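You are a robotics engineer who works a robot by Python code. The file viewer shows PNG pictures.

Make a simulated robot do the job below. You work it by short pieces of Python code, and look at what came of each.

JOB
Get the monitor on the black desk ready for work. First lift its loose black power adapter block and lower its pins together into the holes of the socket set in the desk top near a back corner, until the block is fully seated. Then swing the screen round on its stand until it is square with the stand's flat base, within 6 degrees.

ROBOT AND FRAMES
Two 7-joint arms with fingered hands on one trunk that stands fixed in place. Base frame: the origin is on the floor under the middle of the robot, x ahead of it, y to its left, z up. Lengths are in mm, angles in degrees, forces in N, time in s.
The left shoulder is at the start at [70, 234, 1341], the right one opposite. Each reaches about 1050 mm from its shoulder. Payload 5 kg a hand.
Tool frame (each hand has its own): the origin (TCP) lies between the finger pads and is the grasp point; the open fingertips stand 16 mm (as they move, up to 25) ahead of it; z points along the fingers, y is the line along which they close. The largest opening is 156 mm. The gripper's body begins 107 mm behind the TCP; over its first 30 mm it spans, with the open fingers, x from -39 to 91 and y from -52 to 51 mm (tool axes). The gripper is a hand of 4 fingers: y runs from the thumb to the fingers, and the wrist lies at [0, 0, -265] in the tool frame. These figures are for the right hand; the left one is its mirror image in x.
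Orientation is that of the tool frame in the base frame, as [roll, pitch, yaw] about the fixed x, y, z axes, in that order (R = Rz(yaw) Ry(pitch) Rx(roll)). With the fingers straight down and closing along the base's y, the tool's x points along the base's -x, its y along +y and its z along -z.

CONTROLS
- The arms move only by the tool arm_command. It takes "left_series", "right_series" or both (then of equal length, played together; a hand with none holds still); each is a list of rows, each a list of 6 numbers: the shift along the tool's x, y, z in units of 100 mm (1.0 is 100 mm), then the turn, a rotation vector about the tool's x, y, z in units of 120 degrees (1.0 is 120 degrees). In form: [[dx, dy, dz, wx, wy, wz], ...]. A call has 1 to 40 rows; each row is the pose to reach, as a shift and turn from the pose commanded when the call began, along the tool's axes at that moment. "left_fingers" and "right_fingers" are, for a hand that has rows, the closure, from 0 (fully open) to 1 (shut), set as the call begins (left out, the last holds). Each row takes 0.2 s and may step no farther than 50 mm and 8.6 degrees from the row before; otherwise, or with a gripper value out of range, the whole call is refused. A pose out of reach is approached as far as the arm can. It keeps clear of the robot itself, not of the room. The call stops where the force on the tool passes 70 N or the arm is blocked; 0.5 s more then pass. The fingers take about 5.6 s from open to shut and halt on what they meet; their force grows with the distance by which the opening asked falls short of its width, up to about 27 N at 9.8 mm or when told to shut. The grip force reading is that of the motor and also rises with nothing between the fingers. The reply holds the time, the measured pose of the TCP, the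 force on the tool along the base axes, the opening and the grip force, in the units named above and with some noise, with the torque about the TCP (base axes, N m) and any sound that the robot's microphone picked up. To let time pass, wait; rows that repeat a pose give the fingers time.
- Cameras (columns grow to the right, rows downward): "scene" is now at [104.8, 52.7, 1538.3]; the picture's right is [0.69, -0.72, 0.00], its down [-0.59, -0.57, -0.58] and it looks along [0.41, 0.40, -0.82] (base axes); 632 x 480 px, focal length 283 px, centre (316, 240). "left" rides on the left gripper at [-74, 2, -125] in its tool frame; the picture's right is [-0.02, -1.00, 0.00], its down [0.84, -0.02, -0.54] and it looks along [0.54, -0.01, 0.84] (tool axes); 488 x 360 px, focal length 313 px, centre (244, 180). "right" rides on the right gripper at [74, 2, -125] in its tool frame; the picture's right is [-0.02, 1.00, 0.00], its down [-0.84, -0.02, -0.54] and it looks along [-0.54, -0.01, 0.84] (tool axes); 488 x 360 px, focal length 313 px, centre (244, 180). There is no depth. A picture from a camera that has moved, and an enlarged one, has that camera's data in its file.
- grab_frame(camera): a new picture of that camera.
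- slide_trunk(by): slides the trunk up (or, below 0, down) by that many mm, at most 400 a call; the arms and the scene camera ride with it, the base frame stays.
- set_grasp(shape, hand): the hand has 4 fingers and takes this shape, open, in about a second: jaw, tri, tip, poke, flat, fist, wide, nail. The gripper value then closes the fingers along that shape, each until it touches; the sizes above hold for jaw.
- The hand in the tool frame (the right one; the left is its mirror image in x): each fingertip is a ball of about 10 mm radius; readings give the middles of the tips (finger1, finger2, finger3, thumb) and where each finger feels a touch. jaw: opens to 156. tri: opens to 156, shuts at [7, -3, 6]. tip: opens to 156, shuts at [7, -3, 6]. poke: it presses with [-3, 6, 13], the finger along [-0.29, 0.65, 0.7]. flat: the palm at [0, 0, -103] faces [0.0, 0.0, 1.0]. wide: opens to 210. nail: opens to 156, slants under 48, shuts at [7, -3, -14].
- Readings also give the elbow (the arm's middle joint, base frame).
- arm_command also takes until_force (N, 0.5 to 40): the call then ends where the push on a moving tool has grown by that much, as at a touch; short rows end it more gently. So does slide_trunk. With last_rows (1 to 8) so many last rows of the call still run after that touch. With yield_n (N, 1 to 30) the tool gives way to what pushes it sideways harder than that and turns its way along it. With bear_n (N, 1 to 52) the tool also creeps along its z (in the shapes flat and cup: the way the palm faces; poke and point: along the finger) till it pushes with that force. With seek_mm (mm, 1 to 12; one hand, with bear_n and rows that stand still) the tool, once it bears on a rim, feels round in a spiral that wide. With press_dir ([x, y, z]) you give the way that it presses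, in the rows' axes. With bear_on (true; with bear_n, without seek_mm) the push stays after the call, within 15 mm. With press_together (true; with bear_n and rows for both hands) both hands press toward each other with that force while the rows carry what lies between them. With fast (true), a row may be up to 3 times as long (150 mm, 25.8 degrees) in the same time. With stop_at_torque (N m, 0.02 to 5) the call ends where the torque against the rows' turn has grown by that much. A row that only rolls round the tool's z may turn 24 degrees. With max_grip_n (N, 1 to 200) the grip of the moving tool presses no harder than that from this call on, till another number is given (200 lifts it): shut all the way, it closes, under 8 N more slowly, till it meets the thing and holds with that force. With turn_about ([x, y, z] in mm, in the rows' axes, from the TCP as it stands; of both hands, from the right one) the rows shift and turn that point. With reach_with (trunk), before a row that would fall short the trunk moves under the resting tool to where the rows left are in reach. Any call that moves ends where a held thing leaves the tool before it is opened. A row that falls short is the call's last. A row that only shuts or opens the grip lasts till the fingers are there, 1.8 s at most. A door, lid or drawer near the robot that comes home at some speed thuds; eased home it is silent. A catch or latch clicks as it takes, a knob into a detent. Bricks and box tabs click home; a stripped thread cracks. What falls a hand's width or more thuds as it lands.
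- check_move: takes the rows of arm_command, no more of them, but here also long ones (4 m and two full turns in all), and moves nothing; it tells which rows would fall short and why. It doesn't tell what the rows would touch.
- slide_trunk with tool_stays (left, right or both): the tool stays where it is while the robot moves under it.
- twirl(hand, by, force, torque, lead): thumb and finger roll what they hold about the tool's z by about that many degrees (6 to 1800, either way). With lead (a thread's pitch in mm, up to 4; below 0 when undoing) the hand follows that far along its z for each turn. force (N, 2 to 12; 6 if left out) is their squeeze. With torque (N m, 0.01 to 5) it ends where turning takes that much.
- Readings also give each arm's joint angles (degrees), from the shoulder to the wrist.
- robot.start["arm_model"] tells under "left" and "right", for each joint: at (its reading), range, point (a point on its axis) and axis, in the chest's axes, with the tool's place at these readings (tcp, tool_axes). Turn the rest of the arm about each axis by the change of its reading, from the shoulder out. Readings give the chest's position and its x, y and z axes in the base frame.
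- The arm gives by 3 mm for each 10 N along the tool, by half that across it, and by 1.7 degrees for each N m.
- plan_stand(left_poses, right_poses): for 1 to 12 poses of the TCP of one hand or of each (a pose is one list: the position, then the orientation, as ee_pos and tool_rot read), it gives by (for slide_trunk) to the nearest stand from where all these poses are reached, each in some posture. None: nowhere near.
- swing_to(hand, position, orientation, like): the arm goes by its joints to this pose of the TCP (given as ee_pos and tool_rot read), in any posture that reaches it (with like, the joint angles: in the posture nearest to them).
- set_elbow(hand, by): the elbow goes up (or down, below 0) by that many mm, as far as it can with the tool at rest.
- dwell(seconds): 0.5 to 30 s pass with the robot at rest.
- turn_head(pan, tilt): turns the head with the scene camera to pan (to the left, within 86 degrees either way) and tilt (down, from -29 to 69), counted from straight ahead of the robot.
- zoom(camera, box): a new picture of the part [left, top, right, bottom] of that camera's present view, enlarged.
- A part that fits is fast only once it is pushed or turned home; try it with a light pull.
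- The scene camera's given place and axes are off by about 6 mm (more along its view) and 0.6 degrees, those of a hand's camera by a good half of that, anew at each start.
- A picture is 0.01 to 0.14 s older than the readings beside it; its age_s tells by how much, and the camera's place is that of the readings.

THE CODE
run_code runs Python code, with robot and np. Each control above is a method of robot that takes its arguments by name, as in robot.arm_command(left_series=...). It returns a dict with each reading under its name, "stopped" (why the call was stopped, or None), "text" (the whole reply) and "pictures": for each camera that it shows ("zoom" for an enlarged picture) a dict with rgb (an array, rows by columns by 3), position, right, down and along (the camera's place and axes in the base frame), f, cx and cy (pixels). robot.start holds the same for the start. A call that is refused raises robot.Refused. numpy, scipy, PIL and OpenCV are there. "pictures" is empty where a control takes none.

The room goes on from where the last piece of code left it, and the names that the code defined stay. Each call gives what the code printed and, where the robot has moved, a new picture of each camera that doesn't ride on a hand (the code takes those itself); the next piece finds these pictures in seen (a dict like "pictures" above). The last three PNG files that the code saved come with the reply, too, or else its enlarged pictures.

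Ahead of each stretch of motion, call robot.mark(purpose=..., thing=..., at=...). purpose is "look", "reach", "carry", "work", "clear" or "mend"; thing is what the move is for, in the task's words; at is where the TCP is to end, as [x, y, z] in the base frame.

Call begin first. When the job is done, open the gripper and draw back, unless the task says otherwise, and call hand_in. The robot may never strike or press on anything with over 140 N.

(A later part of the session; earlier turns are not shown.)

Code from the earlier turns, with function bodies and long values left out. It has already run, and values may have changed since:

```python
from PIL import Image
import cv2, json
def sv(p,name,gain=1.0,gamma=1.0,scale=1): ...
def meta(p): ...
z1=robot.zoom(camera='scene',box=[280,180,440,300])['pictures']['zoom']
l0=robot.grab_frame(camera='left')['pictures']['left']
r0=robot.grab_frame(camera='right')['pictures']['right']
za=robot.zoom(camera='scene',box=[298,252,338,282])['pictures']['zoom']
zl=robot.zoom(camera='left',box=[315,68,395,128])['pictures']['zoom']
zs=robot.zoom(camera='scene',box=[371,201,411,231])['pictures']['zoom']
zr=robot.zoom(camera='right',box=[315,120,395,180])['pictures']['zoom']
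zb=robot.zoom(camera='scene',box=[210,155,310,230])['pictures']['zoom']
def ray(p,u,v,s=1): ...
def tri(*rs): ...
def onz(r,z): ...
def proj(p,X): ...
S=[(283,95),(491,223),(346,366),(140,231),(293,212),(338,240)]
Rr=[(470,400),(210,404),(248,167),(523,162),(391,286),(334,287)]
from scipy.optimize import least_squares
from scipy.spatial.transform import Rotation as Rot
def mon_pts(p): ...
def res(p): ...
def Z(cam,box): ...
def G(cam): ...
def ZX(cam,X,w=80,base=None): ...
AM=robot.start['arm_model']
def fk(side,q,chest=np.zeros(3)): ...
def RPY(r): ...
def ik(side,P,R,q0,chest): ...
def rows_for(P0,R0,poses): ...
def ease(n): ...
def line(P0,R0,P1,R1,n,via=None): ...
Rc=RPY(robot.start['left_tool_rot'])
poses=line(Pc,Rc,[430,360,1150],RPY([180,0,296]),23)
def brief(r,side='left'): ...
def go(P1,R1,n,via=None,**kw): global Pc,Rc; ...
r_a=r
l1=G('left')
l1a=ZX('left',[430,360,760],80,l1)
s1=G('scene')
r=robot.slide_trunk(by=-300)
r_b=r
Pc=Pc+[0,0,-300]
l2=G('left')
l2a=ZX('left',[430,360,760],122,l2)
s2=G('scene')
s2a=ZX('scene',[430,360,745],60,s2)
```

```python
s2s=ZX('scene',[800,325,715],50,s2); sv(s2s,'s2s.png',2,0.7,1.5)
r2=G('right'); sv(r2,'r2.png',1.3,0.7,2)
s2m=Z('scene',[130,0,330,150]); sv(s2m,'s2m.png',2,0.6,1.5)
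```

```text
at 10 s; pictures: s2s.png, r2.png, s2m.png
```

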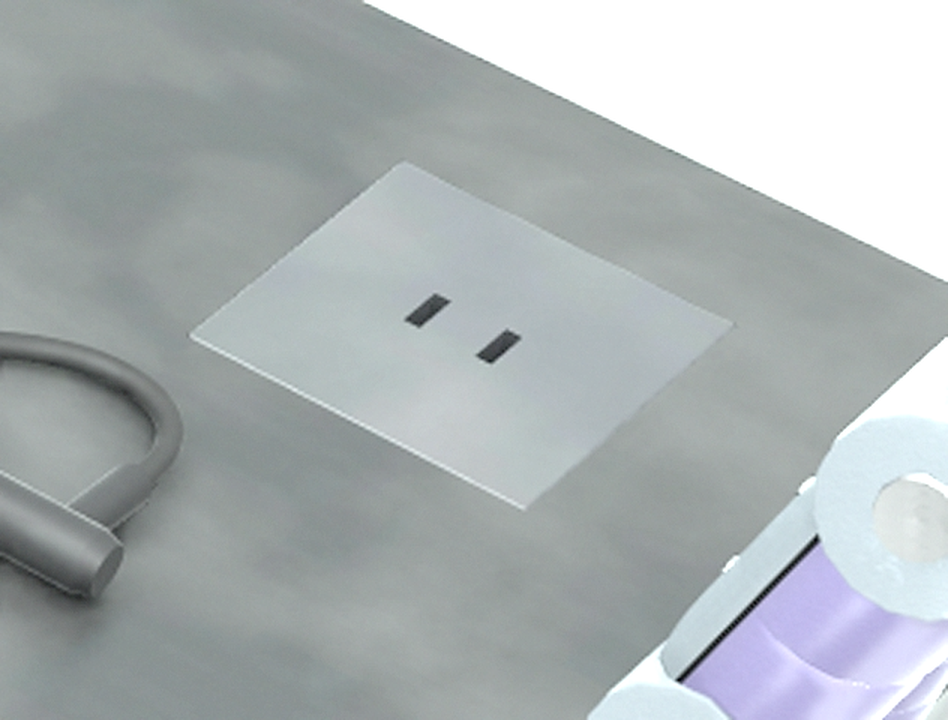

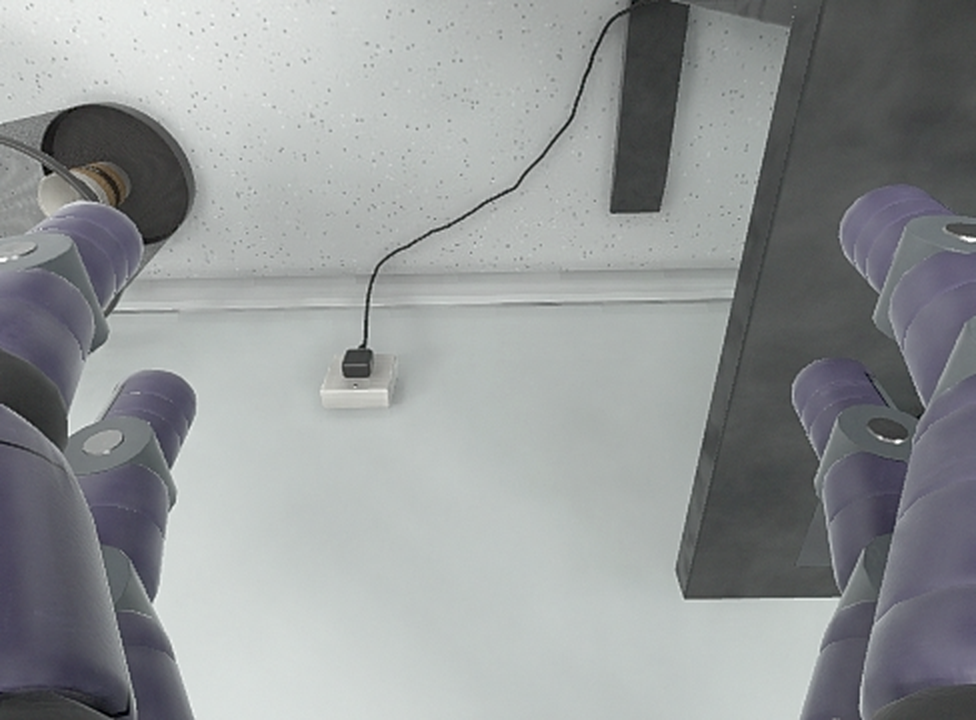

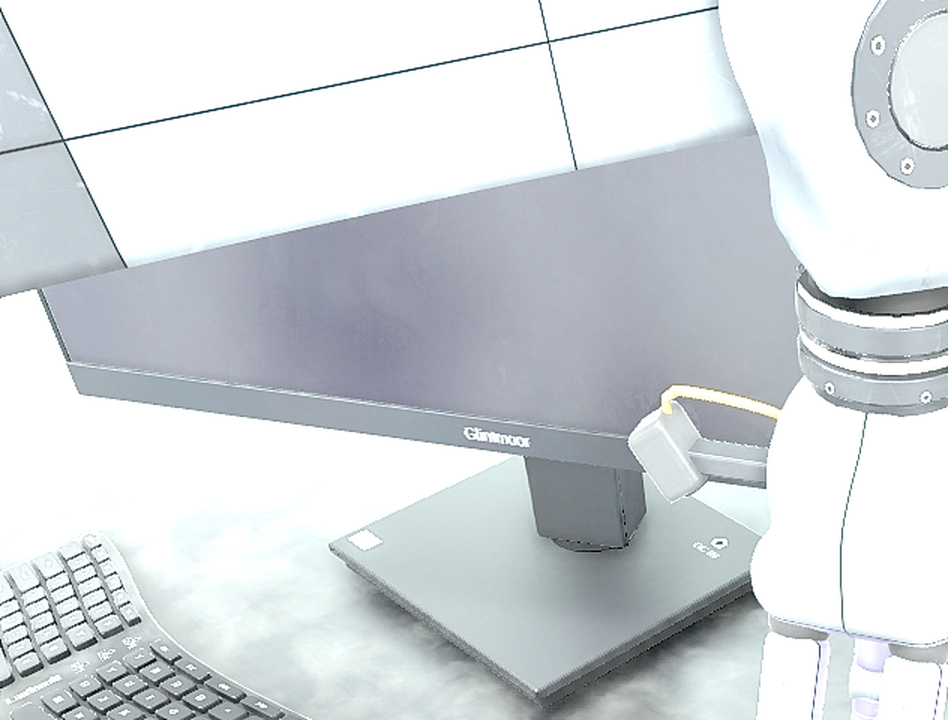

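```python
def corr(p,d):
    A=np.stack([p['right'],p['down'],p['along']],1); q=dict(p)
    q['position']=p['position']+A@d[:3]
    B=A@Rot.from_rotvec(np.radians(d[3:6])).as_matrix()
    q['right'],q['down'],q['along']=B.T
    return q
OB=[] # (cam, view-id, pic, name, u, v)
def add(cam,vid,p,s,**kw):
    for k,(u,v) in kw.items(): OB.append((cam,vid,p,k,(u+.5)/s,(v+.5)/s))
nm=['sA','sB','sC','sD','h1','h2']
add('scene','s0',zs,1,**dict(zip(nm,S))); add('right','r0',zr,1.5,**dict(zip(nm,Rr)))
add('scene','s2',s2s,1.5,**dict(zip(nm,[(404,161),(736,325),(525,509),(190,334),(427,309),(499,346)])))
add('scene','s0',za,1,t0=(278,199),t9=(349,221)); add('left','l0',zl,1.5,t0=(362,288),t9=(449,248))
add('left','l1',l1a,2,t0=(434,339),t9=(427,474)); add('left','l2',l2a,2,t0=(449,339),t9=(437,512)); add('scene','s2',s2a,1.5,t0=(430,255),t9=(531,285))
add('scene','s0',z1,1,dc=(559,158)); add('right','r0',r0,2,dc=(611,356)); add('right','r2',r2,2,dc=(685,599),sB=(797,566)); add('left','l1',l1,2,dc=(778,381))
add('scene','s0',zb,1.5,b1=(483,574),b2=(138,291)); add('scene','s2',s2m,1.5,b1=(538,693),b2=(328,545)); add('left','l0',l0,2,b1=(320,151))
def BA():
    global CAL,VC,PT
    names=sorted({o[3] for o in OB}); vids=sorted({o[1] for o in OB}); cams=['scene','left','right']
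    X0=[tri(*[ray(o[2],o[4],o[5]) for o in OB if o[3]==n])[0] for n in names]
    def unp(x):
        return dict(zip(cams,x[:18].reshape(3,6))),dict(zip(vids,x[18:18+6*len(vids)].reshape(-1,6))),dict(zip(names,x[18+6*len(vids):].reshape(-1,3)))
    def f(x):
        C,V,P=unp(x); r=[]
        for cam,vid,p,n,u,v in OB: r+=list((proj(corr(p,C[cam]+V[vid]),P[n])-[u,v])/0.9)
        for c in cams: r+=list(C[c]/(np.array([4,4,7,.45,.45,.45])*(1 if c=='scene' else .6)))
        for v in vids: r+=list(V[v]/np.array([.25,.25,.25,.04,.04,.04]))
        zz=[P[n][2] for n in nm]+[P['dc'][2]+0.5]; r+=list((zz-np.mean(zz))/0.3); r.append((P['b1'][2]-P['b2'][2])/0.5)
        return np.array(r)
    s=least_squares(f,np.r_[np.zeros(18+6*len(vids)),np.ravel(X0)])
    CAL,VC,PT=unp(s.x); sd=unp(np.sqrt(np.diag(np.linalg.inv(s.jac.T@s.jac))))
    print('cost',s.cost,len(s.fun)-len(s.x))
    for c in cams: print(c,CAL[c],sd[0][c])
    for n in names: print(n,PT[n],sd[2][n])
    for o,e in zip(OB,s.fun[:2*len(OB)].reshape(-1,2)):
        if np.abs(e).max()>2: print('big',o[1],o[3],e)
BA()
```

```text
cost 17.92856946683688 51
scene [ 0.54 -1.09 -3.08 -0.2   0.05  0.28] [2.06 2.28 2.67 0.12 0.14 0.19]
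left [-0.34  1.24  1.48  0.24  0.35  0.43] [0.86 1.39 2.38 0.11 0.13 0.18]
right [-0.14 -0.87  1.18  0.28  0.23 -0.14] [1.67 1.86 2.76 0.17 0.16 0.19]
b1 [449.45 662.35 741.01] [1.11 1.45 3.24]
b2 [449.86 887.15 741.01] [1.86 2.23 3.27]
dc [856.41 227.7  721.66] [1.69 1.44 2.75]
h1 [794.54 327.94 722.27] [1.34 1.22 2.75]
h2 [794.6  315.17 722.24] [1.34 1.22 2.75]
sA [823.94 351.16 722.09] [1.4  1.3  2.76]
sB [824.07 291.78 722.17] [1.39 1.3  2.76]
sC [764.56 291.78 722.17] [1.29 1.15 2.74]
sD [764.69 351.   722.22] [1.3  1.15 2.75]
t0 [426.16 362.04 767.23] [0.57 0.54 2.51]
t9 [432.44 348.03 766.59] [0.58 0.56 2.49]
at 10 s; pictures: none, as the robot has not moved
```

```python
def cp(cam,p,vid=None): return corr(p,CAL[cam]+(VC[vid] if vid in VC else 0))
def raybox(o,d,c,R,half,rad):
    o=R.T@(o-c); d=R.T@d; t0=-o@d; t=t0+np.linspace(-50,50,2001)
    q=np.abs(o+t[:,None]*d)-(half-rad)
    return (np.linalg.norm(np.maximum(q,0),axis=1)+np.minimum(q.max(1),0)).min()-rad
SIL=[('left','l2',l2a,2,[(217,160),(227,590),(694,165),(661,600),(280,646),(600,654),(290,40),(620,49),(240,627),(648,638)]),
('left','l1',l1a,2,[(272,230),(272,545),(606,215),(592,555),(330,140),(560,147),(320,598),(550,603)]),
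('scene','s2',s2a,1.5,[(390,157),(640,213),(305,444),(560,507),(275,345),(278,415),(345,172),(283,305),(663,250),(592,500)]),
('scene','s0',za,1,[(245,107),(430,160),(185,321),(370,376),(213,118),(166,242)]),
('left','l0',zl,1.5,[(215,170),(435,78),(305,411),(535,317),(515,120),(549,290)])]
rays=[ray(cp(c,p,v),u+.5,w+.5,s) for c,v,p,s,L in SIL for u,w in L]
def f(x):
    R=RPY([0,0,x[3]])
    return [raybox(o,d,x[:3],R,x[4:7]/2,x[7]) for o,d in rays]+[x[2]+x[6]/2-766.8]
s=least_squares(f,[428,358,753,-64,48,37,28,4],diff_step=1e-5); print(s.x,s.fun); BL=s.x
# fingertips overlay as a check of the hand camera
im=cv2.resize(l2['rgb'],None,fx=2,fy=2,interpolation=cv2.INTER_CUBIC)
Pm=np.array(r_b['left_ee_pos']);Rm=RPY(r_b['left_tool_rot'])
sph=np.random.randn(2000,3); sph/=np.linalg.norm(sph,axis=1)[:,None]
for t in r_b['left_fingertips']:
    for pp,col in((l2,(255,0,0)),(cp('left',l2),(0,255,0))):
        h=cv2.convexHull((proj(pp,Pm+Rm@t+10*sph)*2).astype(np.int32)); cv2.polylines(im,[h],True,col,1)
Image.fromarray(im).save('ov.png')
```

```text
[428.98 356.81 752.96 -64.48  49.59  39.92  27.79   4.99] [-0.37 -0.24 -0.12 -0.21 -0.43 -0.43 -0.17 -0.05 -0.37 -0.2   0.09  0.09  0.17  0.22  0.02  0.13  0.33  0.07 -0.05  0.37 -0.05 -0.11  0.    0.07 -0.04 -0.09
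  0.06  0.36  0.13 -0.11 -0.07  0.21  0.22 -0.09 -0.   -0.23  0.41  0.3   0.39 -0.14  0.05]
at 10 s; pictures: ov.png
```

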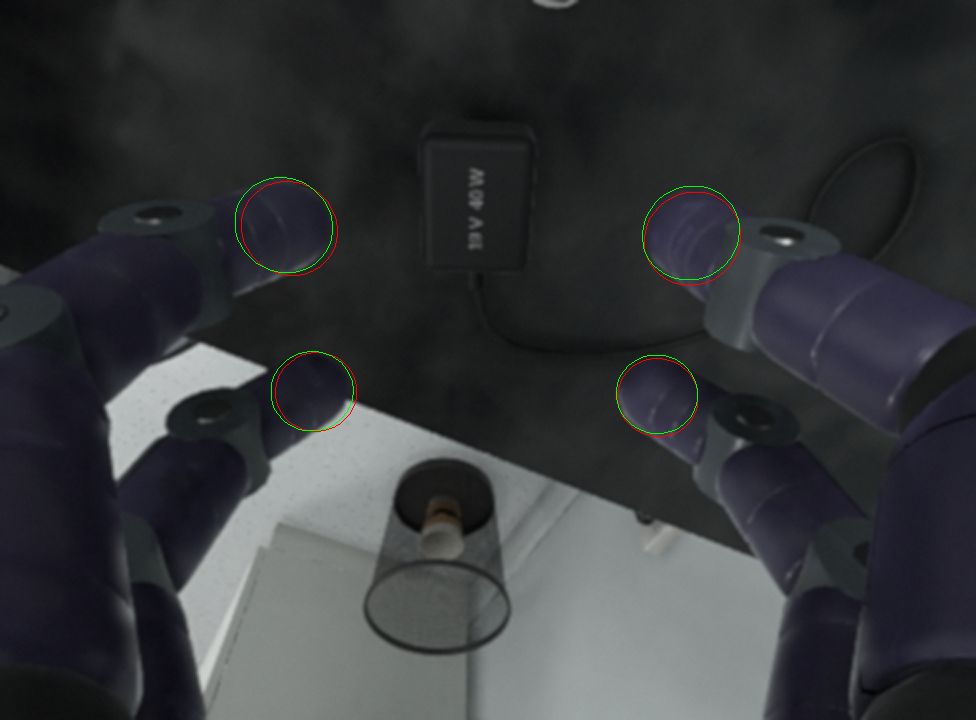

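```python
robot.mark(purpose='reach',thing='power adapter block',at=[429,357,761])
r=go([428.6,357.0,761],RPY([180,0,-64.6]),8,left_fingers=0.65); r_c=r
l3=G('left'); sv(l3,'l3.png',1.5,0.7,2)
l3a=ZX('left',[429,357,760],200,l3); sv(l3a,'l3a.png',2,0.7,2)
s3=G('scene'); s3a=ZX('scene',[430,357,755],70,s3); sv(s3a,'s3a.png',2,0.7,1.5)
```

```text
stopped None
time_s 11.8
left_ee_pos [431.1, 357.9, 761.3]
left_tool_rot [180.0, 0.2, -64.4]
left_contact_force [0.3, 0.0, 0.7]
left_moment [0.0, 0.0, 0.0]
left_opening 54.2
left_gripper_force 0.0
left_shape jaw
left_fingertips [[-22.3, 36.8, 5.7], [21.7, 36.8, 5.9], [21.1, -37.1, 5.8], [-22.1, -36.7, 6.6]]
left_joint angles [33.6, 97.7, -38.3, 122.7, -87.1, 82.9, 53.6]
left_elbow [77.8, 587.7, 1076.3]
left joints allow a turn about the tool's z of [220.0, -110.0]
trunk travel left (down, up) [-427.0, 513.0]
chest position [0.0, 1.0, 1041.5]
chest axes [[1.0, 0.0, 0.0], [0.0, 1.0, -0.0001], [0.0, 0.0001, 1.0]]
head pan, tilt [43.9, 54.9]
at 12 s; pictures: scene, l3.png, l3a.png, s3a.png
```

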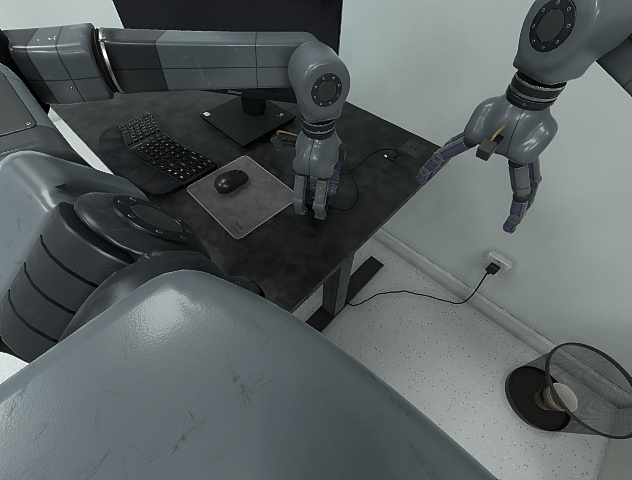

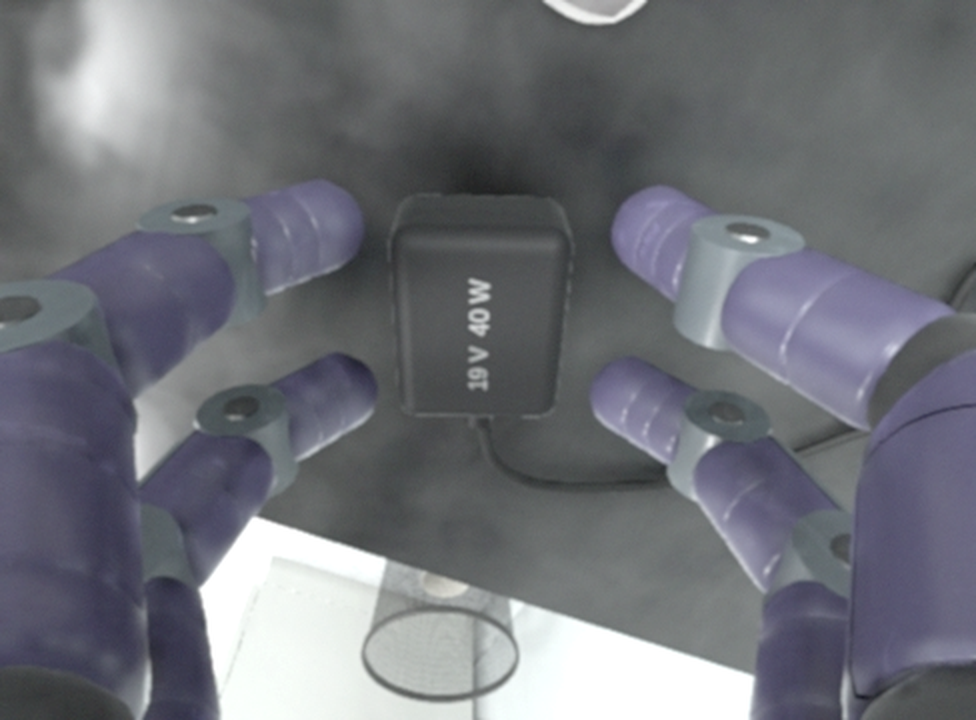

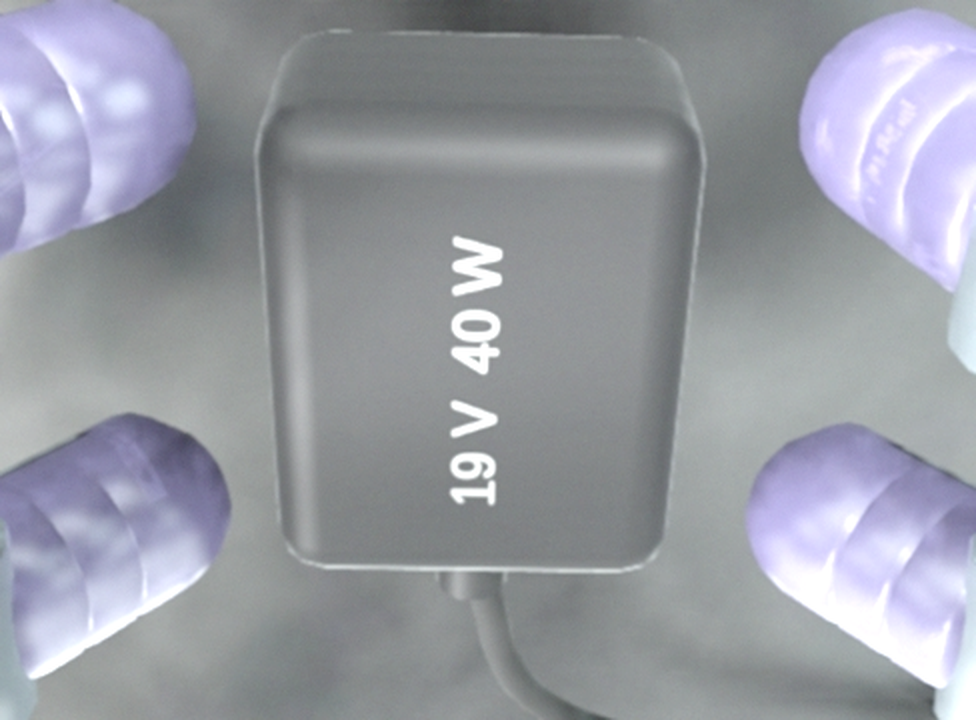

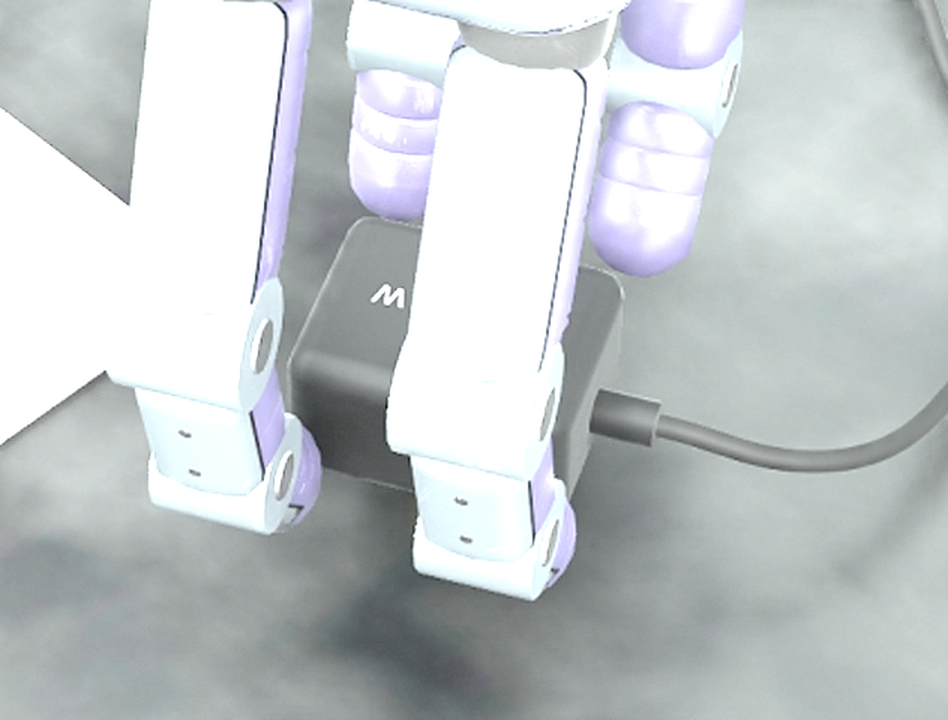

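```python
add('left','l3',l3a,2,t0=(476,326),t9=(464,466))
BA()
SIL.append(('left','l3',l3a,2,[(254,165),(281,525),(707,168),(667,530),(330,568),(615,573),(330,31),(635,37),(292,554),(655,559)]))
rays=[ray(cp(c,p,v),u+.5,w+.5,s) for c,v,p,s,L in SIL for u,w in L]
def f(x):
    R=RPY([0,0,x[3]])
    return [raybox(o,d,x[:3],R,x[4:7]/2,x[7]) for o,d in rays]+[x[2]+x[6]/2-PT['t0'][2]+0.1]
s=least_squares(f,BL,diff_step=1e-5); print(s.x,s.fun); BL=s.x
Pm=np.array(r_c['left_ee_pos']);Rm=RPY(r_c['left_tool_rot'])
print('block in tool',Rm.T@(BL[:3]-Pm))
for rr,pp in((r_a,l1),(r_b,l2),(r_c,l3),(r_c,l3a)):
    Pm=np.array(rr['left_ee_pos']);Rm=RPY(rr['left_tool_rot']); print(Rm.T@(pp['position']-Pm),Rm.T@pp['along']*100)
```

```text
cost 21.598091212526956 55
scene [ 0.59 -0.4  -3.14 -0.2   0.05  0.26] [2.07 2.2  2.66 0.12 0.14 0.19]
left [-0.09  1.58  0.83  0.26  0.28  0.41] [0.7  1.38 2.3  0.1  0.12 0.17]
right [-0.33 -1.1   1.52  0.29  0.23 -0.14] [1.66 1.85 2.75 0.17 0.16 0.19]
b1 [449.39 662.77 739.82] [1.11 1.4  3.08]
b2 [449.72 887.76 739.83] [1.86 2.17 3.12]
dc [856.48 227.52 721.  ] [1.69 1.43 2.71]
h1 [794.5  327.79 721.6 ] [1.34 1.21 2.71]
h2 [794.57 315.01 721.58] [1.34 1.21 2.71]
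sA [823.91 351.03 721.42] [1.4  1.3  2.72]
sB [824.06 291.62 721.51] [1.39 1.29 2.71]
sC [764.52 291.6  721.51] [1.29 1.13 2.7 ]
sD [764.63 350.85 721.54] [1.3  1.14 2.7 ]
t0 [426.04 361.93 766.34] [0.53 0.52 2.42]
t9 [432.2 347.8 765.9] [0.55 0.53 2.4 ]
[428.83 356.69 752.07 -64.49  49.82  40.03  28.09   5.19] [-0.26 -0.12 -0.05 -0.15 -0.3  -0.31 -0.13 -0.01 -0.14 -0.02  0.16  0.17  0.12  0.17 -0.02  0.09  0.32  0.06 -0.08  0.37 -0.09 -0.16 -0.04  0.04 -0.1  -0.16
  0.01  0.33  0.09 -0.13 -0.09  0.18  0.16 -0.19 -0.05 -0.27  0.49  0.4   0.4  -0.09 -0.13 -0.35  0.14 -0.15 -0.3  -0.15  0.2   0.17 -0.14  0.02 -0.13]
block in tool [0.15 2.57 9.23]
[ -72.74    1.64 -125.12] [54.6  -1.25 83.78]
[ -72.96    2.09 -124.25] [54.46 -1.25 83.85]
[ -74.36    3.17 -125.54] [54.59 -1.29 83.77]
[ -74.36    3.17 -125.54] [54.59 -1.29 83.77]
at 12 s; pictures: none, as the robot has not moved
```

```python
P1=Pc+Rc@np.array([0.5,1.6,0.5])
r=robot.arm_command(left_series=rows_for(Pc,Rc,[(P1,Rc)]*2),left_fingers=1.0); Pc=P1; brief(r); r_d=r
l4=G('left')
l4a=ZX('left',[429,357,760],200,l4); sv(l4a,'l4a.png',2,0.7,2)
s4=G('scene'); s4a=ZX('scene',[430,357,755],70,s4); sv(s4a,'s4a.png',2,0.7,1.5)
```

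```text
stopped None
time_s 12.7
left_ee_pos [428.6, 356.3, 760.8]
left_tool_rot [180.0, 0.3, -64.4]
left_contact_force [1.1, -0.9, 0.7]
left_moment [-0.04, 0.01, 0.01]
left_opening 32.2
left_gripper_force 13.5
left_shape jaw
left_fingertips [[-21.5, 30.3, 7.0], [21.7, 29.0, 7.5], [21.7, -27.9, 6.9], [-22.3, -26.7, 6.8]]
left_touch [[-21.9, 21.5, 7.5], [21.6, 21.1, 6.8], [22.1, -19.1, 6.7], [-23.1, -18.6, 6.2]]
left_joint angles [33.5, 97.8, -38.3, 123.0, -87.1, 82.7, 53.9]
left_elbow [75.6, 582.8, 1079.8]
left joints allow a turn about the tool's z of [220.0, -110.0]
trunk travel left (down, up) [-427.0, 513.0]
chest position [0.0, 0.9, 1041.5]
chest axes [[1.0, 0.0, -0.0001], [0.0, 1.0, -0.0001], [0.0001, 0.0001, 1.0]]
head pan, tilt [43.9, 54.9]
at 13 s; pictures: scene, l4a.png, s4a.png
```

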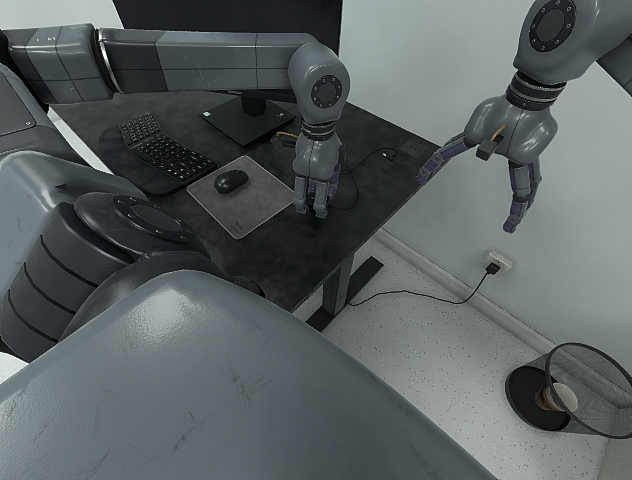

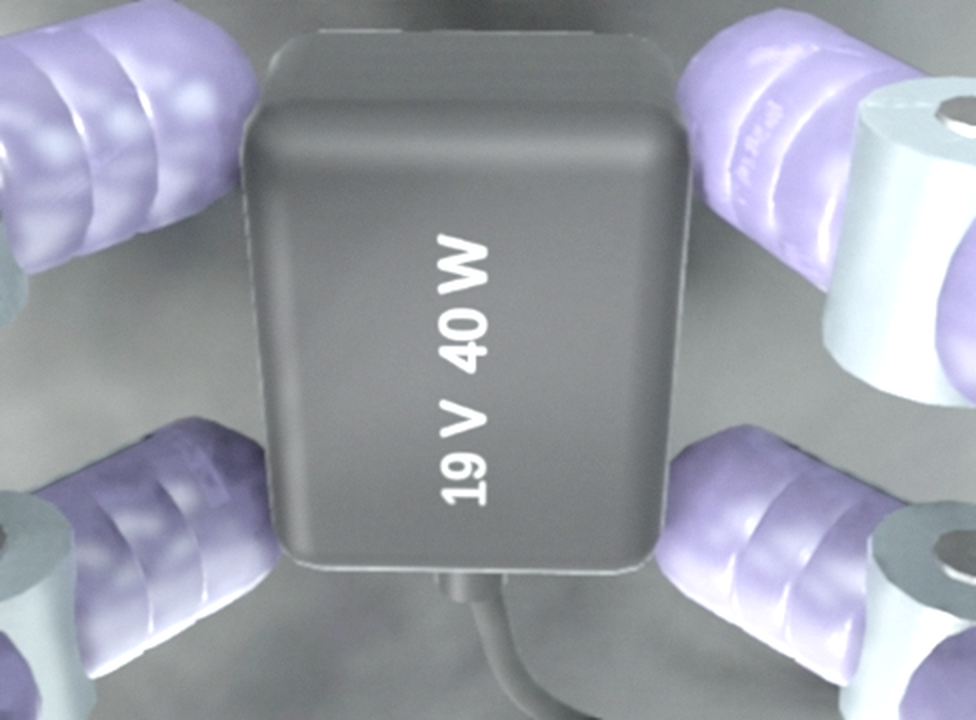

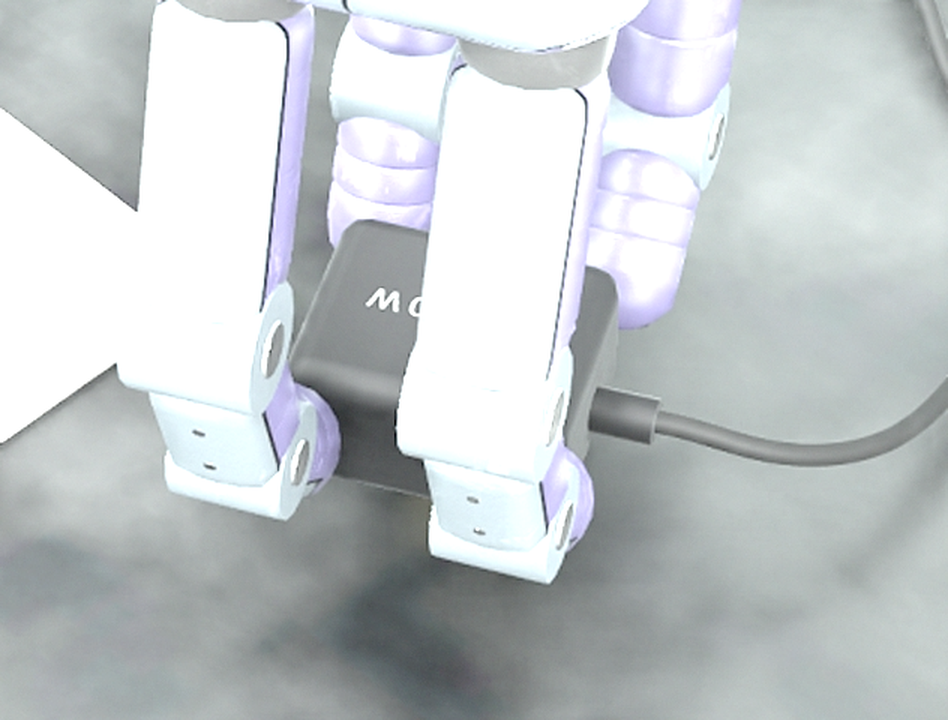

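```python
robot.mark(purpose='carry',thing='power adapter block',at=[795,321.5,745])
P1=np.array([795.5,321.5,810]);R1=RPY([180,0,-90])
via=[Pc+[0,0,110],P1+[-60,-10,50]]
rows=rows_for(Pc,Rc,line(Pc,Rc,P1,R1,22,via))
c=robot.check_move(left_series=rows); print(c['text'])
if c['text'].startswith('every row'):
    r=go(P1,R1,22,via); r_e=r
    l5=G('left'); sv(l5,'l5.png',1.5,0.7,2)
    l5a=Z('left',[124,50,368,230]); sv(l5a,'l5a.png',1.5,0.7,2)
    s5=G('scene'); s5a=ZX('scene',[795,321,765],70,s5); sv(s5a,'s5a.png',2,0.7,1.5)
```

```text
every row is in reach
left fingertips at the last pose, as now bent (base frame): [[770.0, 344.0, 803.0], [770.0, 300.0, 804.0], [823.0, 300.0, 804.0], [822.0, 344.0, 803.0]]
stopped None
time_s 17.9
left_ee_pos [797.6, 322.3, 808.3]
left_tool_rot [179.9, 0.1, -90.1]
left_contact_force [-0.4, 0.5, -1.1]
left_moment [0.01, 0.01, 0.01]
left_opening 34.9
left_gripper_force 26.9
left_shape jaw
left_fingertips [[-21.8, 27.3, 6.1], [21.9, 26.1, 5.2], [22.2, -26.4, 5.6], [-22.5, -24.4, 6.4]]
left_touch [[-22.4, 20.9, 5.1], [22.1, 20.2, 4.7], [22.6, -20.5, 6.1], [-22.3, -19.7, 5.6]]
left_joint angles [81.9, 31.6, -60.8, 40.2, -113.9, 100.3, 4.6]
left_elbow [384.4, 389.8, 1014.1]
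left joints allow a turn about the tool's z of [170.0, -170.0]
trunk travel left (down, up) [-427.0, 513.0]
chest position [0.2, -0.2, 1039.7]
chest axes [[1.0, 0.0, -0.0004], [0.0, 1.0, -0.0003], [0.0004, 0.0003, 1.0]]
head pan, tilt [43.9, 54.9]
at 19 s; pictures: scene, l5.png, l5a.png, s5a.png
```

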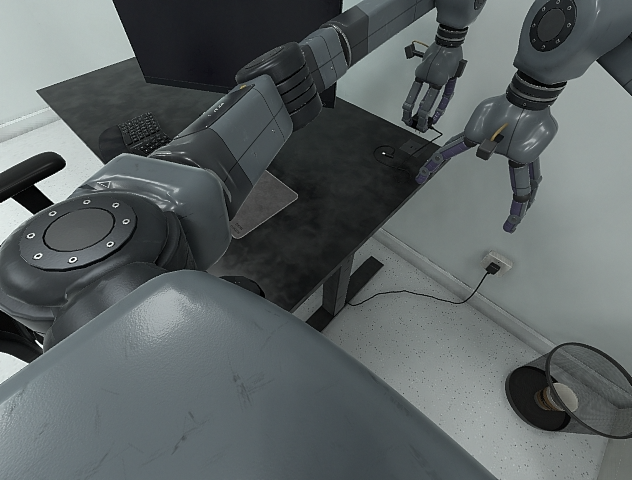

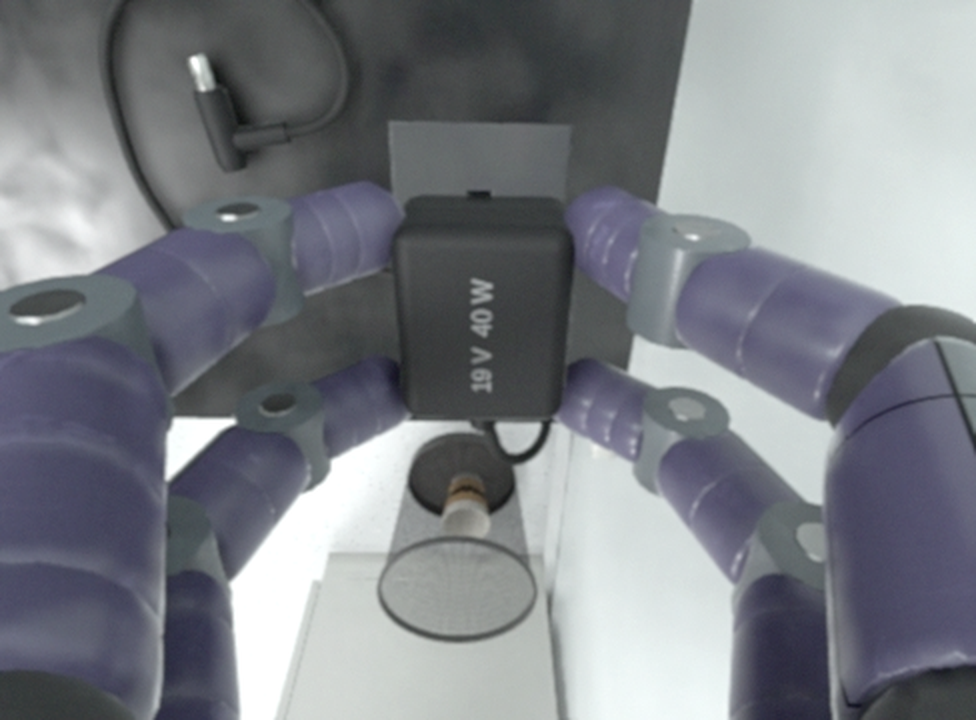

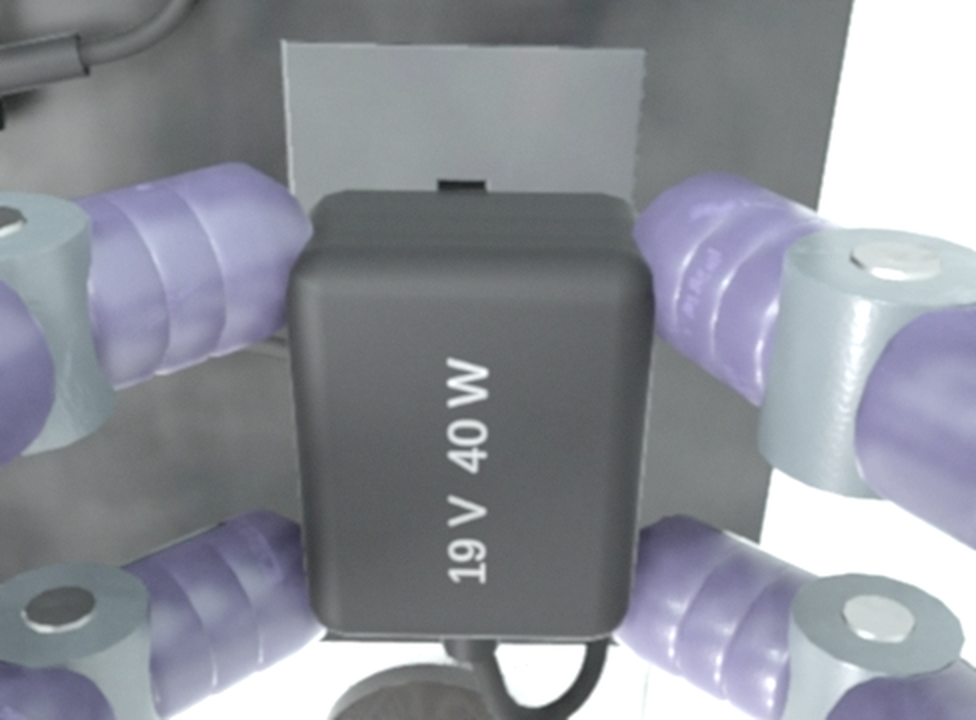

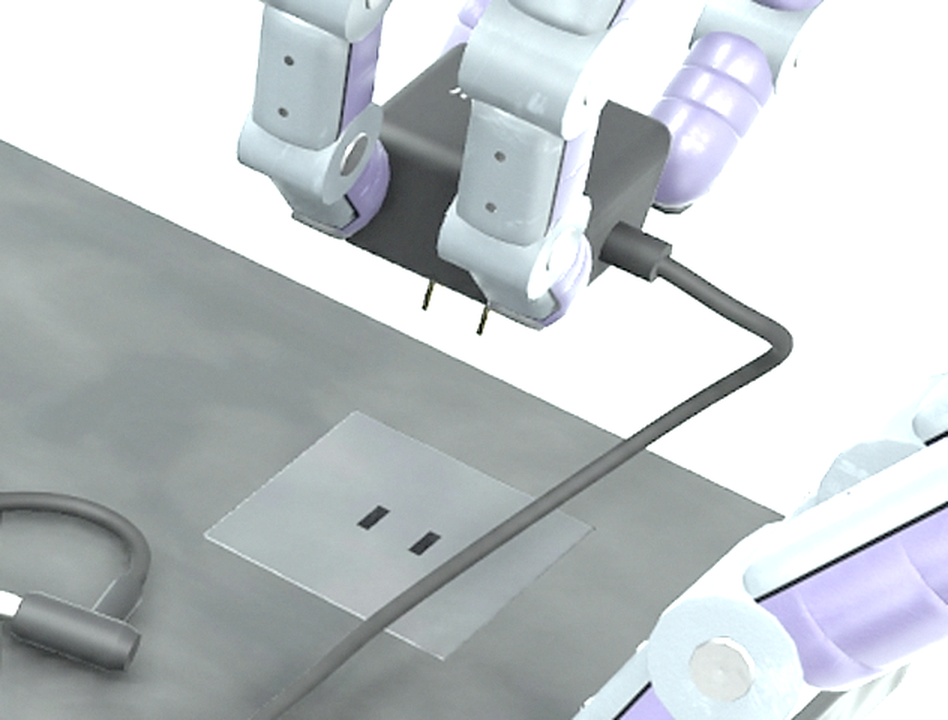

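```python
add('left','l5',l5a,2,sD=(282,41),sA=(645,49),h1=(462,189))
add('scene','s5',s5a,1.5,sA=(356,411),sB=(595,528),sC=(443,658),sD=(205,535),h1=(373,517),h2=(424,543))
add('left','l5',l5,2,dc=(622,423)) if False else None
BA()
def match(pA,uvA,sA,pB,poly,sB):
    poly=np.array(poly,float); pts=np.concatenate([np.linspace(a,b,100) for a,b in zip(poly,poly[1:])])
    ra=ray(pA,*uvA,sA); out=[(tri(ra,ray(pB,*q,sB)),q) for q in pts]
    return min(out,key=lambda o:o[0][1][0])
L5=cp('left',l5a,'l5');S5=cp('scene',s5a,'s5')
poly=[(255,720),(385,615),(540,505),(640,440),(770,360),(785,343),(770,325),(720,300),(665,265)]
for uv in [(240,343),(290,352),(601,645),(585,690),(540,718),(485,665)]: print(uv,match(L5,uv,2,S5,poly,1.5))
s5b=ZX('scene',[740,321,740],110,s5); sv(s5b,'s5b.png',2,0.7,1.5)
s5c=ZX('scene',[795,321,750],40,s5); sv(s5c,'s5c.png',1.3,0.7,1.5)
r5=G('right'); sv(r5,'r5.png',1.3,0.7,2)
```

```text
cost 24.680974169414792 73
scene [-0.32  0.28 -4.2  -0.15  0.11  0.35] [1.43 2.07 2.31 0.11 0.1  0.14]
left [-0.14  1.46  0.86  0.26  0.28  0.43] [0.68 1.35 2.17 0.1  0.11 0.14]
right [-0.67 -1.    1.32  0.3   0.18 -0.07] [1.57 1.84 2.55 0.16 0.15 0.17]
b1 [449.7  662.68 740.37] [0.98 1.35 3.  ]
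b2 [450.53 887.94 740.38] [1.49 2.09 3.04]
dc [856.52 226.6  721.25] [1.06 0.86 2.43]
h1 [794.54 326.85 721.99] [0.58 0.56 2.41]
h2 [794.72 314.19 721.82] [0.64 0.58 2.42]
sA [824.15 350.14 721.69] [0.6  0.59 2.43]
sB [824.19 290.66 721.78] [0.65 0.61 2.43]
sC [764.61 290.81 721.8 ] [0.61 0.54 2.42]
sD [765.   350.14 721.66] [0.59 0.55 2.4 ]
t0 [425.99 361.94 766.22] [0.46 0.49 2.41]
t9 [432.16 347.79 765.76] [0.47 0.5  2.39]
(240, 343) ((array([755.91, 302.01, 732.88]), [0.05, 0.05]), array([389.7 , 611.67]))
(290, 352) ((array([764.61, 300.86, 733.57]), [0.07, 0.07]), array([417.88, 591.67]))
(601, 645) ((array([816.56, 276.67, 784.7 ]), [0.01, 0.01]), array([739.7 , 309.85]))
(585, 690) ((array([815.02, 265.67, 782.24]), [0.0, 0.0]), array([781.21, 347.29]))
(540, 718) ((array([807.46, 266.65, 790.06]), [0.0, 0.0]), array([771.67, 327.  ]))
(485, 665) ((array([798.64, 282.85, 797.37]), [0.02, 0.02]), array([687.22, 279.14]))
at 19 s; pictures: s5b.png, s5c.png, r5.png
```

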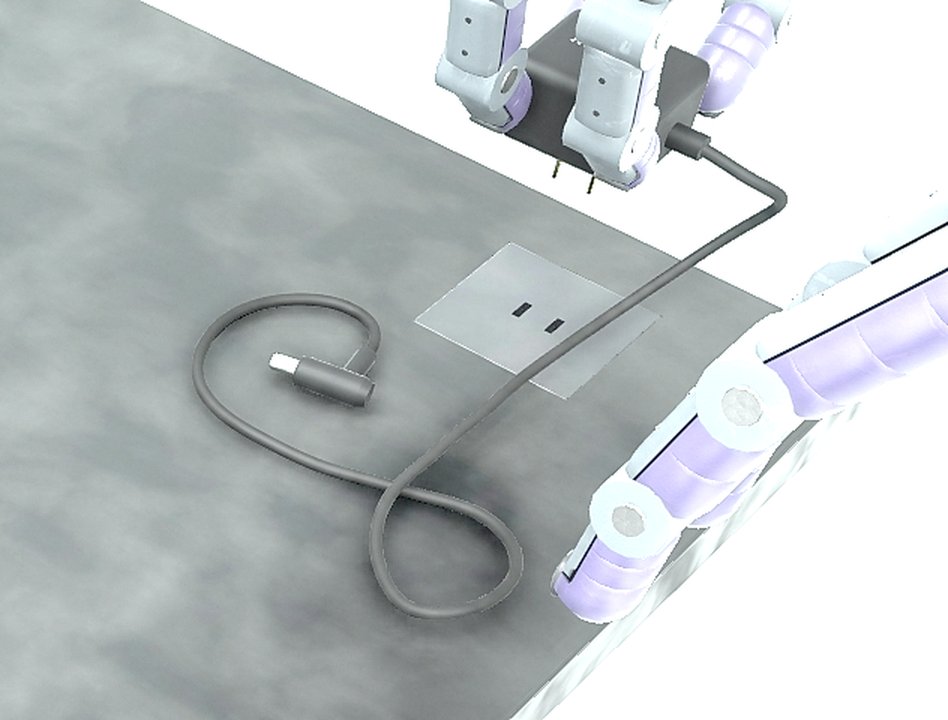

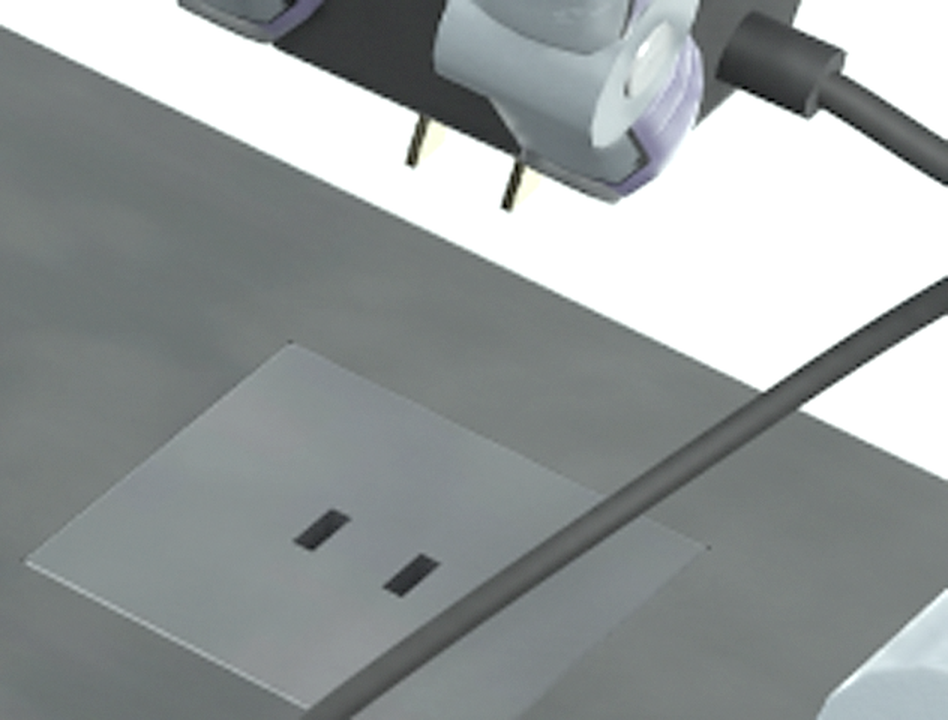

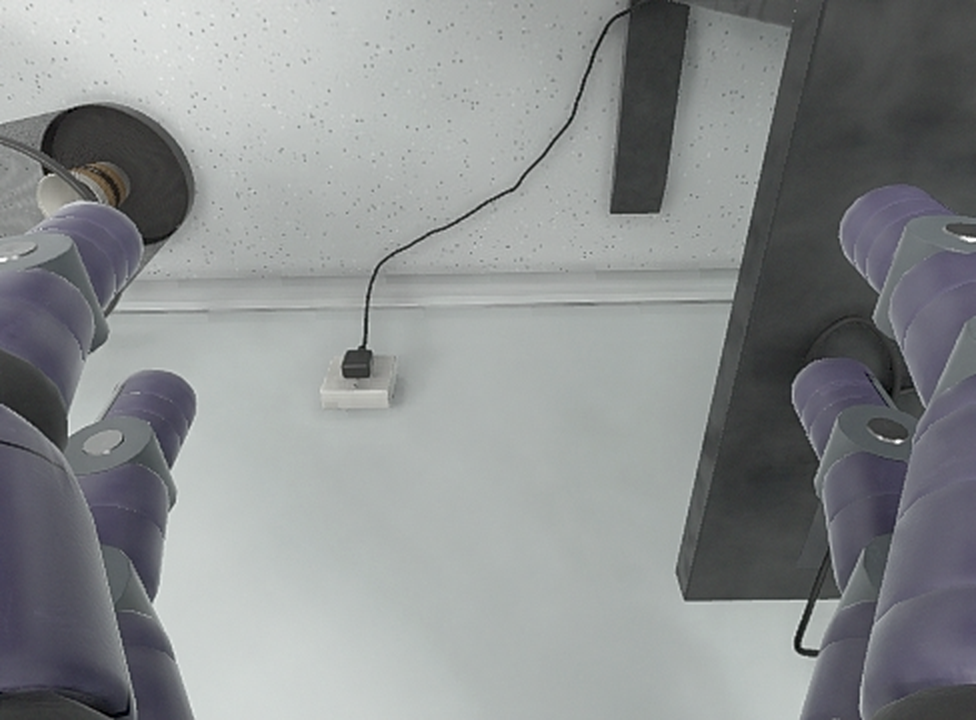

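```python
S5c=cp('scene',s5c,'s5')
sil5=[ray(L5,u+.5,v+.5,2) for u,v in [(289,300),(308,595),(654,300),(632,598),(350,636),(590,640),(345,190),(600,194),(320,627),(620,630)]]
sil5+=[ray(S5,u+.5,v+.5,1.5) for u,v in [(390,100),(450,48),(610,101),(655,118),(671,140),(645,225),(595,280)]]+[ray(S5c,u+.5,v+.5,1.5) for u,v in [(280,48),(500,147)]]
def fitblock(sil,pts,x0):
    def f(x):
        R=RPY(x[3:6]); r=[raybox(o,d,x[:3],R,np.array([25,20,14]),5.2)/0.25 for o,d in sil]
        for (o,d),loc in pts:
            loc=np.array(loc,float); 
            if loc[2]<-20: loc[2]=-14-x[6]
            r+=list(np.cross(x[:3]+R@loc-o,d)/0.2)
        return r+[x[3]/2,x[4]/2,(x[6]-16)/0.5]
    s=least_squares(f,x0,diff_step=1e-5); print(s.x,s.fun); return s.x
Rb=RPY([0,0,BL[3]]); t0l=Rb.T@(PT['t0']-BL[:3]); t9l=Rb.T@(PT['t9']-BL[:3]); print(t0l,t9l)
x=fitblock(sil5,[(ray(S5c,412.5,165.5,1.5),[-6.35,-3.15,-30]),(ray(S5c,507.5,209.5,1.5),[6.35,-3.15,-30]),(ray(L5,467.5,433.5,2),t0l),(ray(L5,459.5,549.5,2),t9l)],[797,322,800,0.1,0.1,-90,16])
B5=x
tip=x[:3]+RPY(x[3:6])@[0,0,-14-x[6]]; SC=np.mean([PT[n] for n in nm],0); print('tip',tip,'slots',SC,SC-tip)
print(onz(ray(S5c,322,529,1.5),721.8),onz(ray(S5c,411.5,575.5,1.5),721.8))
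print([onz(ray(S5c,*q,1.5),721.8) for q in [(292,541),(332,509),(352,518),(311,551)]])
```

```text
[-5.96 -0.3  14.15] [ 9.46 -0.83 13.69]
[796.1  323.76 801.18   1.29  -0.31 -89.31  15.8 ] [-2.84 -0.83 -2.04 -0.07 -0.35 -0.22 -0.29 -0.71  0.5   0.79 -1.13  0.99 -1.32  0.05 -1.59 -0.73 -0.86 -0.19 -0.76 -0.1  -0.17 -0.25  0.04 -0.07  0.03 -0.49
 -0.51  0.28 -0.54  1.04 -0.7   0.64 -0.15 -0.39]
tip [796.77 323.61 771.38] slots [794.53 320.47 721.79] [ -2.24  -3.14 -49.59]
[794.72 327.04 721.8 ] [794.5  314.21 721.8 ]
[array([790.21, 328.43, 721.8 ]), array([798.91, 328.28, 721.8 ]), array([799.08, 325.54, 721.8 ]), array([790.15, 325.68, 721.8 ])]
at 19 s; pictures: none, as the robot has not moved
```

```python
r=go(Pc+[-2.0,-3.1,-44.5],RPY([179.6,0,-90.5]),6); r_f=r
l6=G('left')
l6a=Z('left',[104,50,388,260]); sv(l6a,'l6a.png',1.5,0.7,2)
s6=G('scene'); s6b=ZX('scene',[780,311,740],90,s6); sv(s6b,'s6b.png',2,0.7,1.5)
s6c=ZX('scene',[795,321,728],40,s6); sv(s6c,'s6c.png',2,0.7,1.5)
```

```text
stopped None
time_s 20.2
left_ee_pos [794.8, 320.8, 763.6]
left_tool_rot [179.9, 0.2, -90.5]
left_contact_force [-0.3, 0.0, -0.9]
left_moment [-0.02, -0.03, -0.02]
left_opening 34.9
left_gripper_force 27.1
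left_shape jaw
left_fingertips [[-21.8, 27.3, 6.1], [21.9, 26.1, 5.2], [22.2, -26.4, 5.6], [-22.5, -24.4, 6.4]]
left_touch [[-22.0, 21.0, 6.0], [22.1, 19.5, 5.5], [21.5, -20.4, 6.0], [-22.3, -19.1, 6.2]]
left_joint angles [78.2, 32.3, -61.3, 41.8, -113.5, 96.9, 5.1]
left_elbow [377.0, 395.0, 990.7]
left joints allow a turn about the tool's z of [170.0, -170.0]
trunk travel left (down, up) [-427.0, 513.0]
chest position [0.1, -0.3, 1039.7]
chest axes [[1.0, 0.0, -0.0003], [0.0, 1.0, -0.0002], [0.0003, 0.0002, 1.0]]
head pan, tilt [43.9, 54.9]
at 21 s; pictures: scene, l6a.png, s6b.png, s6c.png
```

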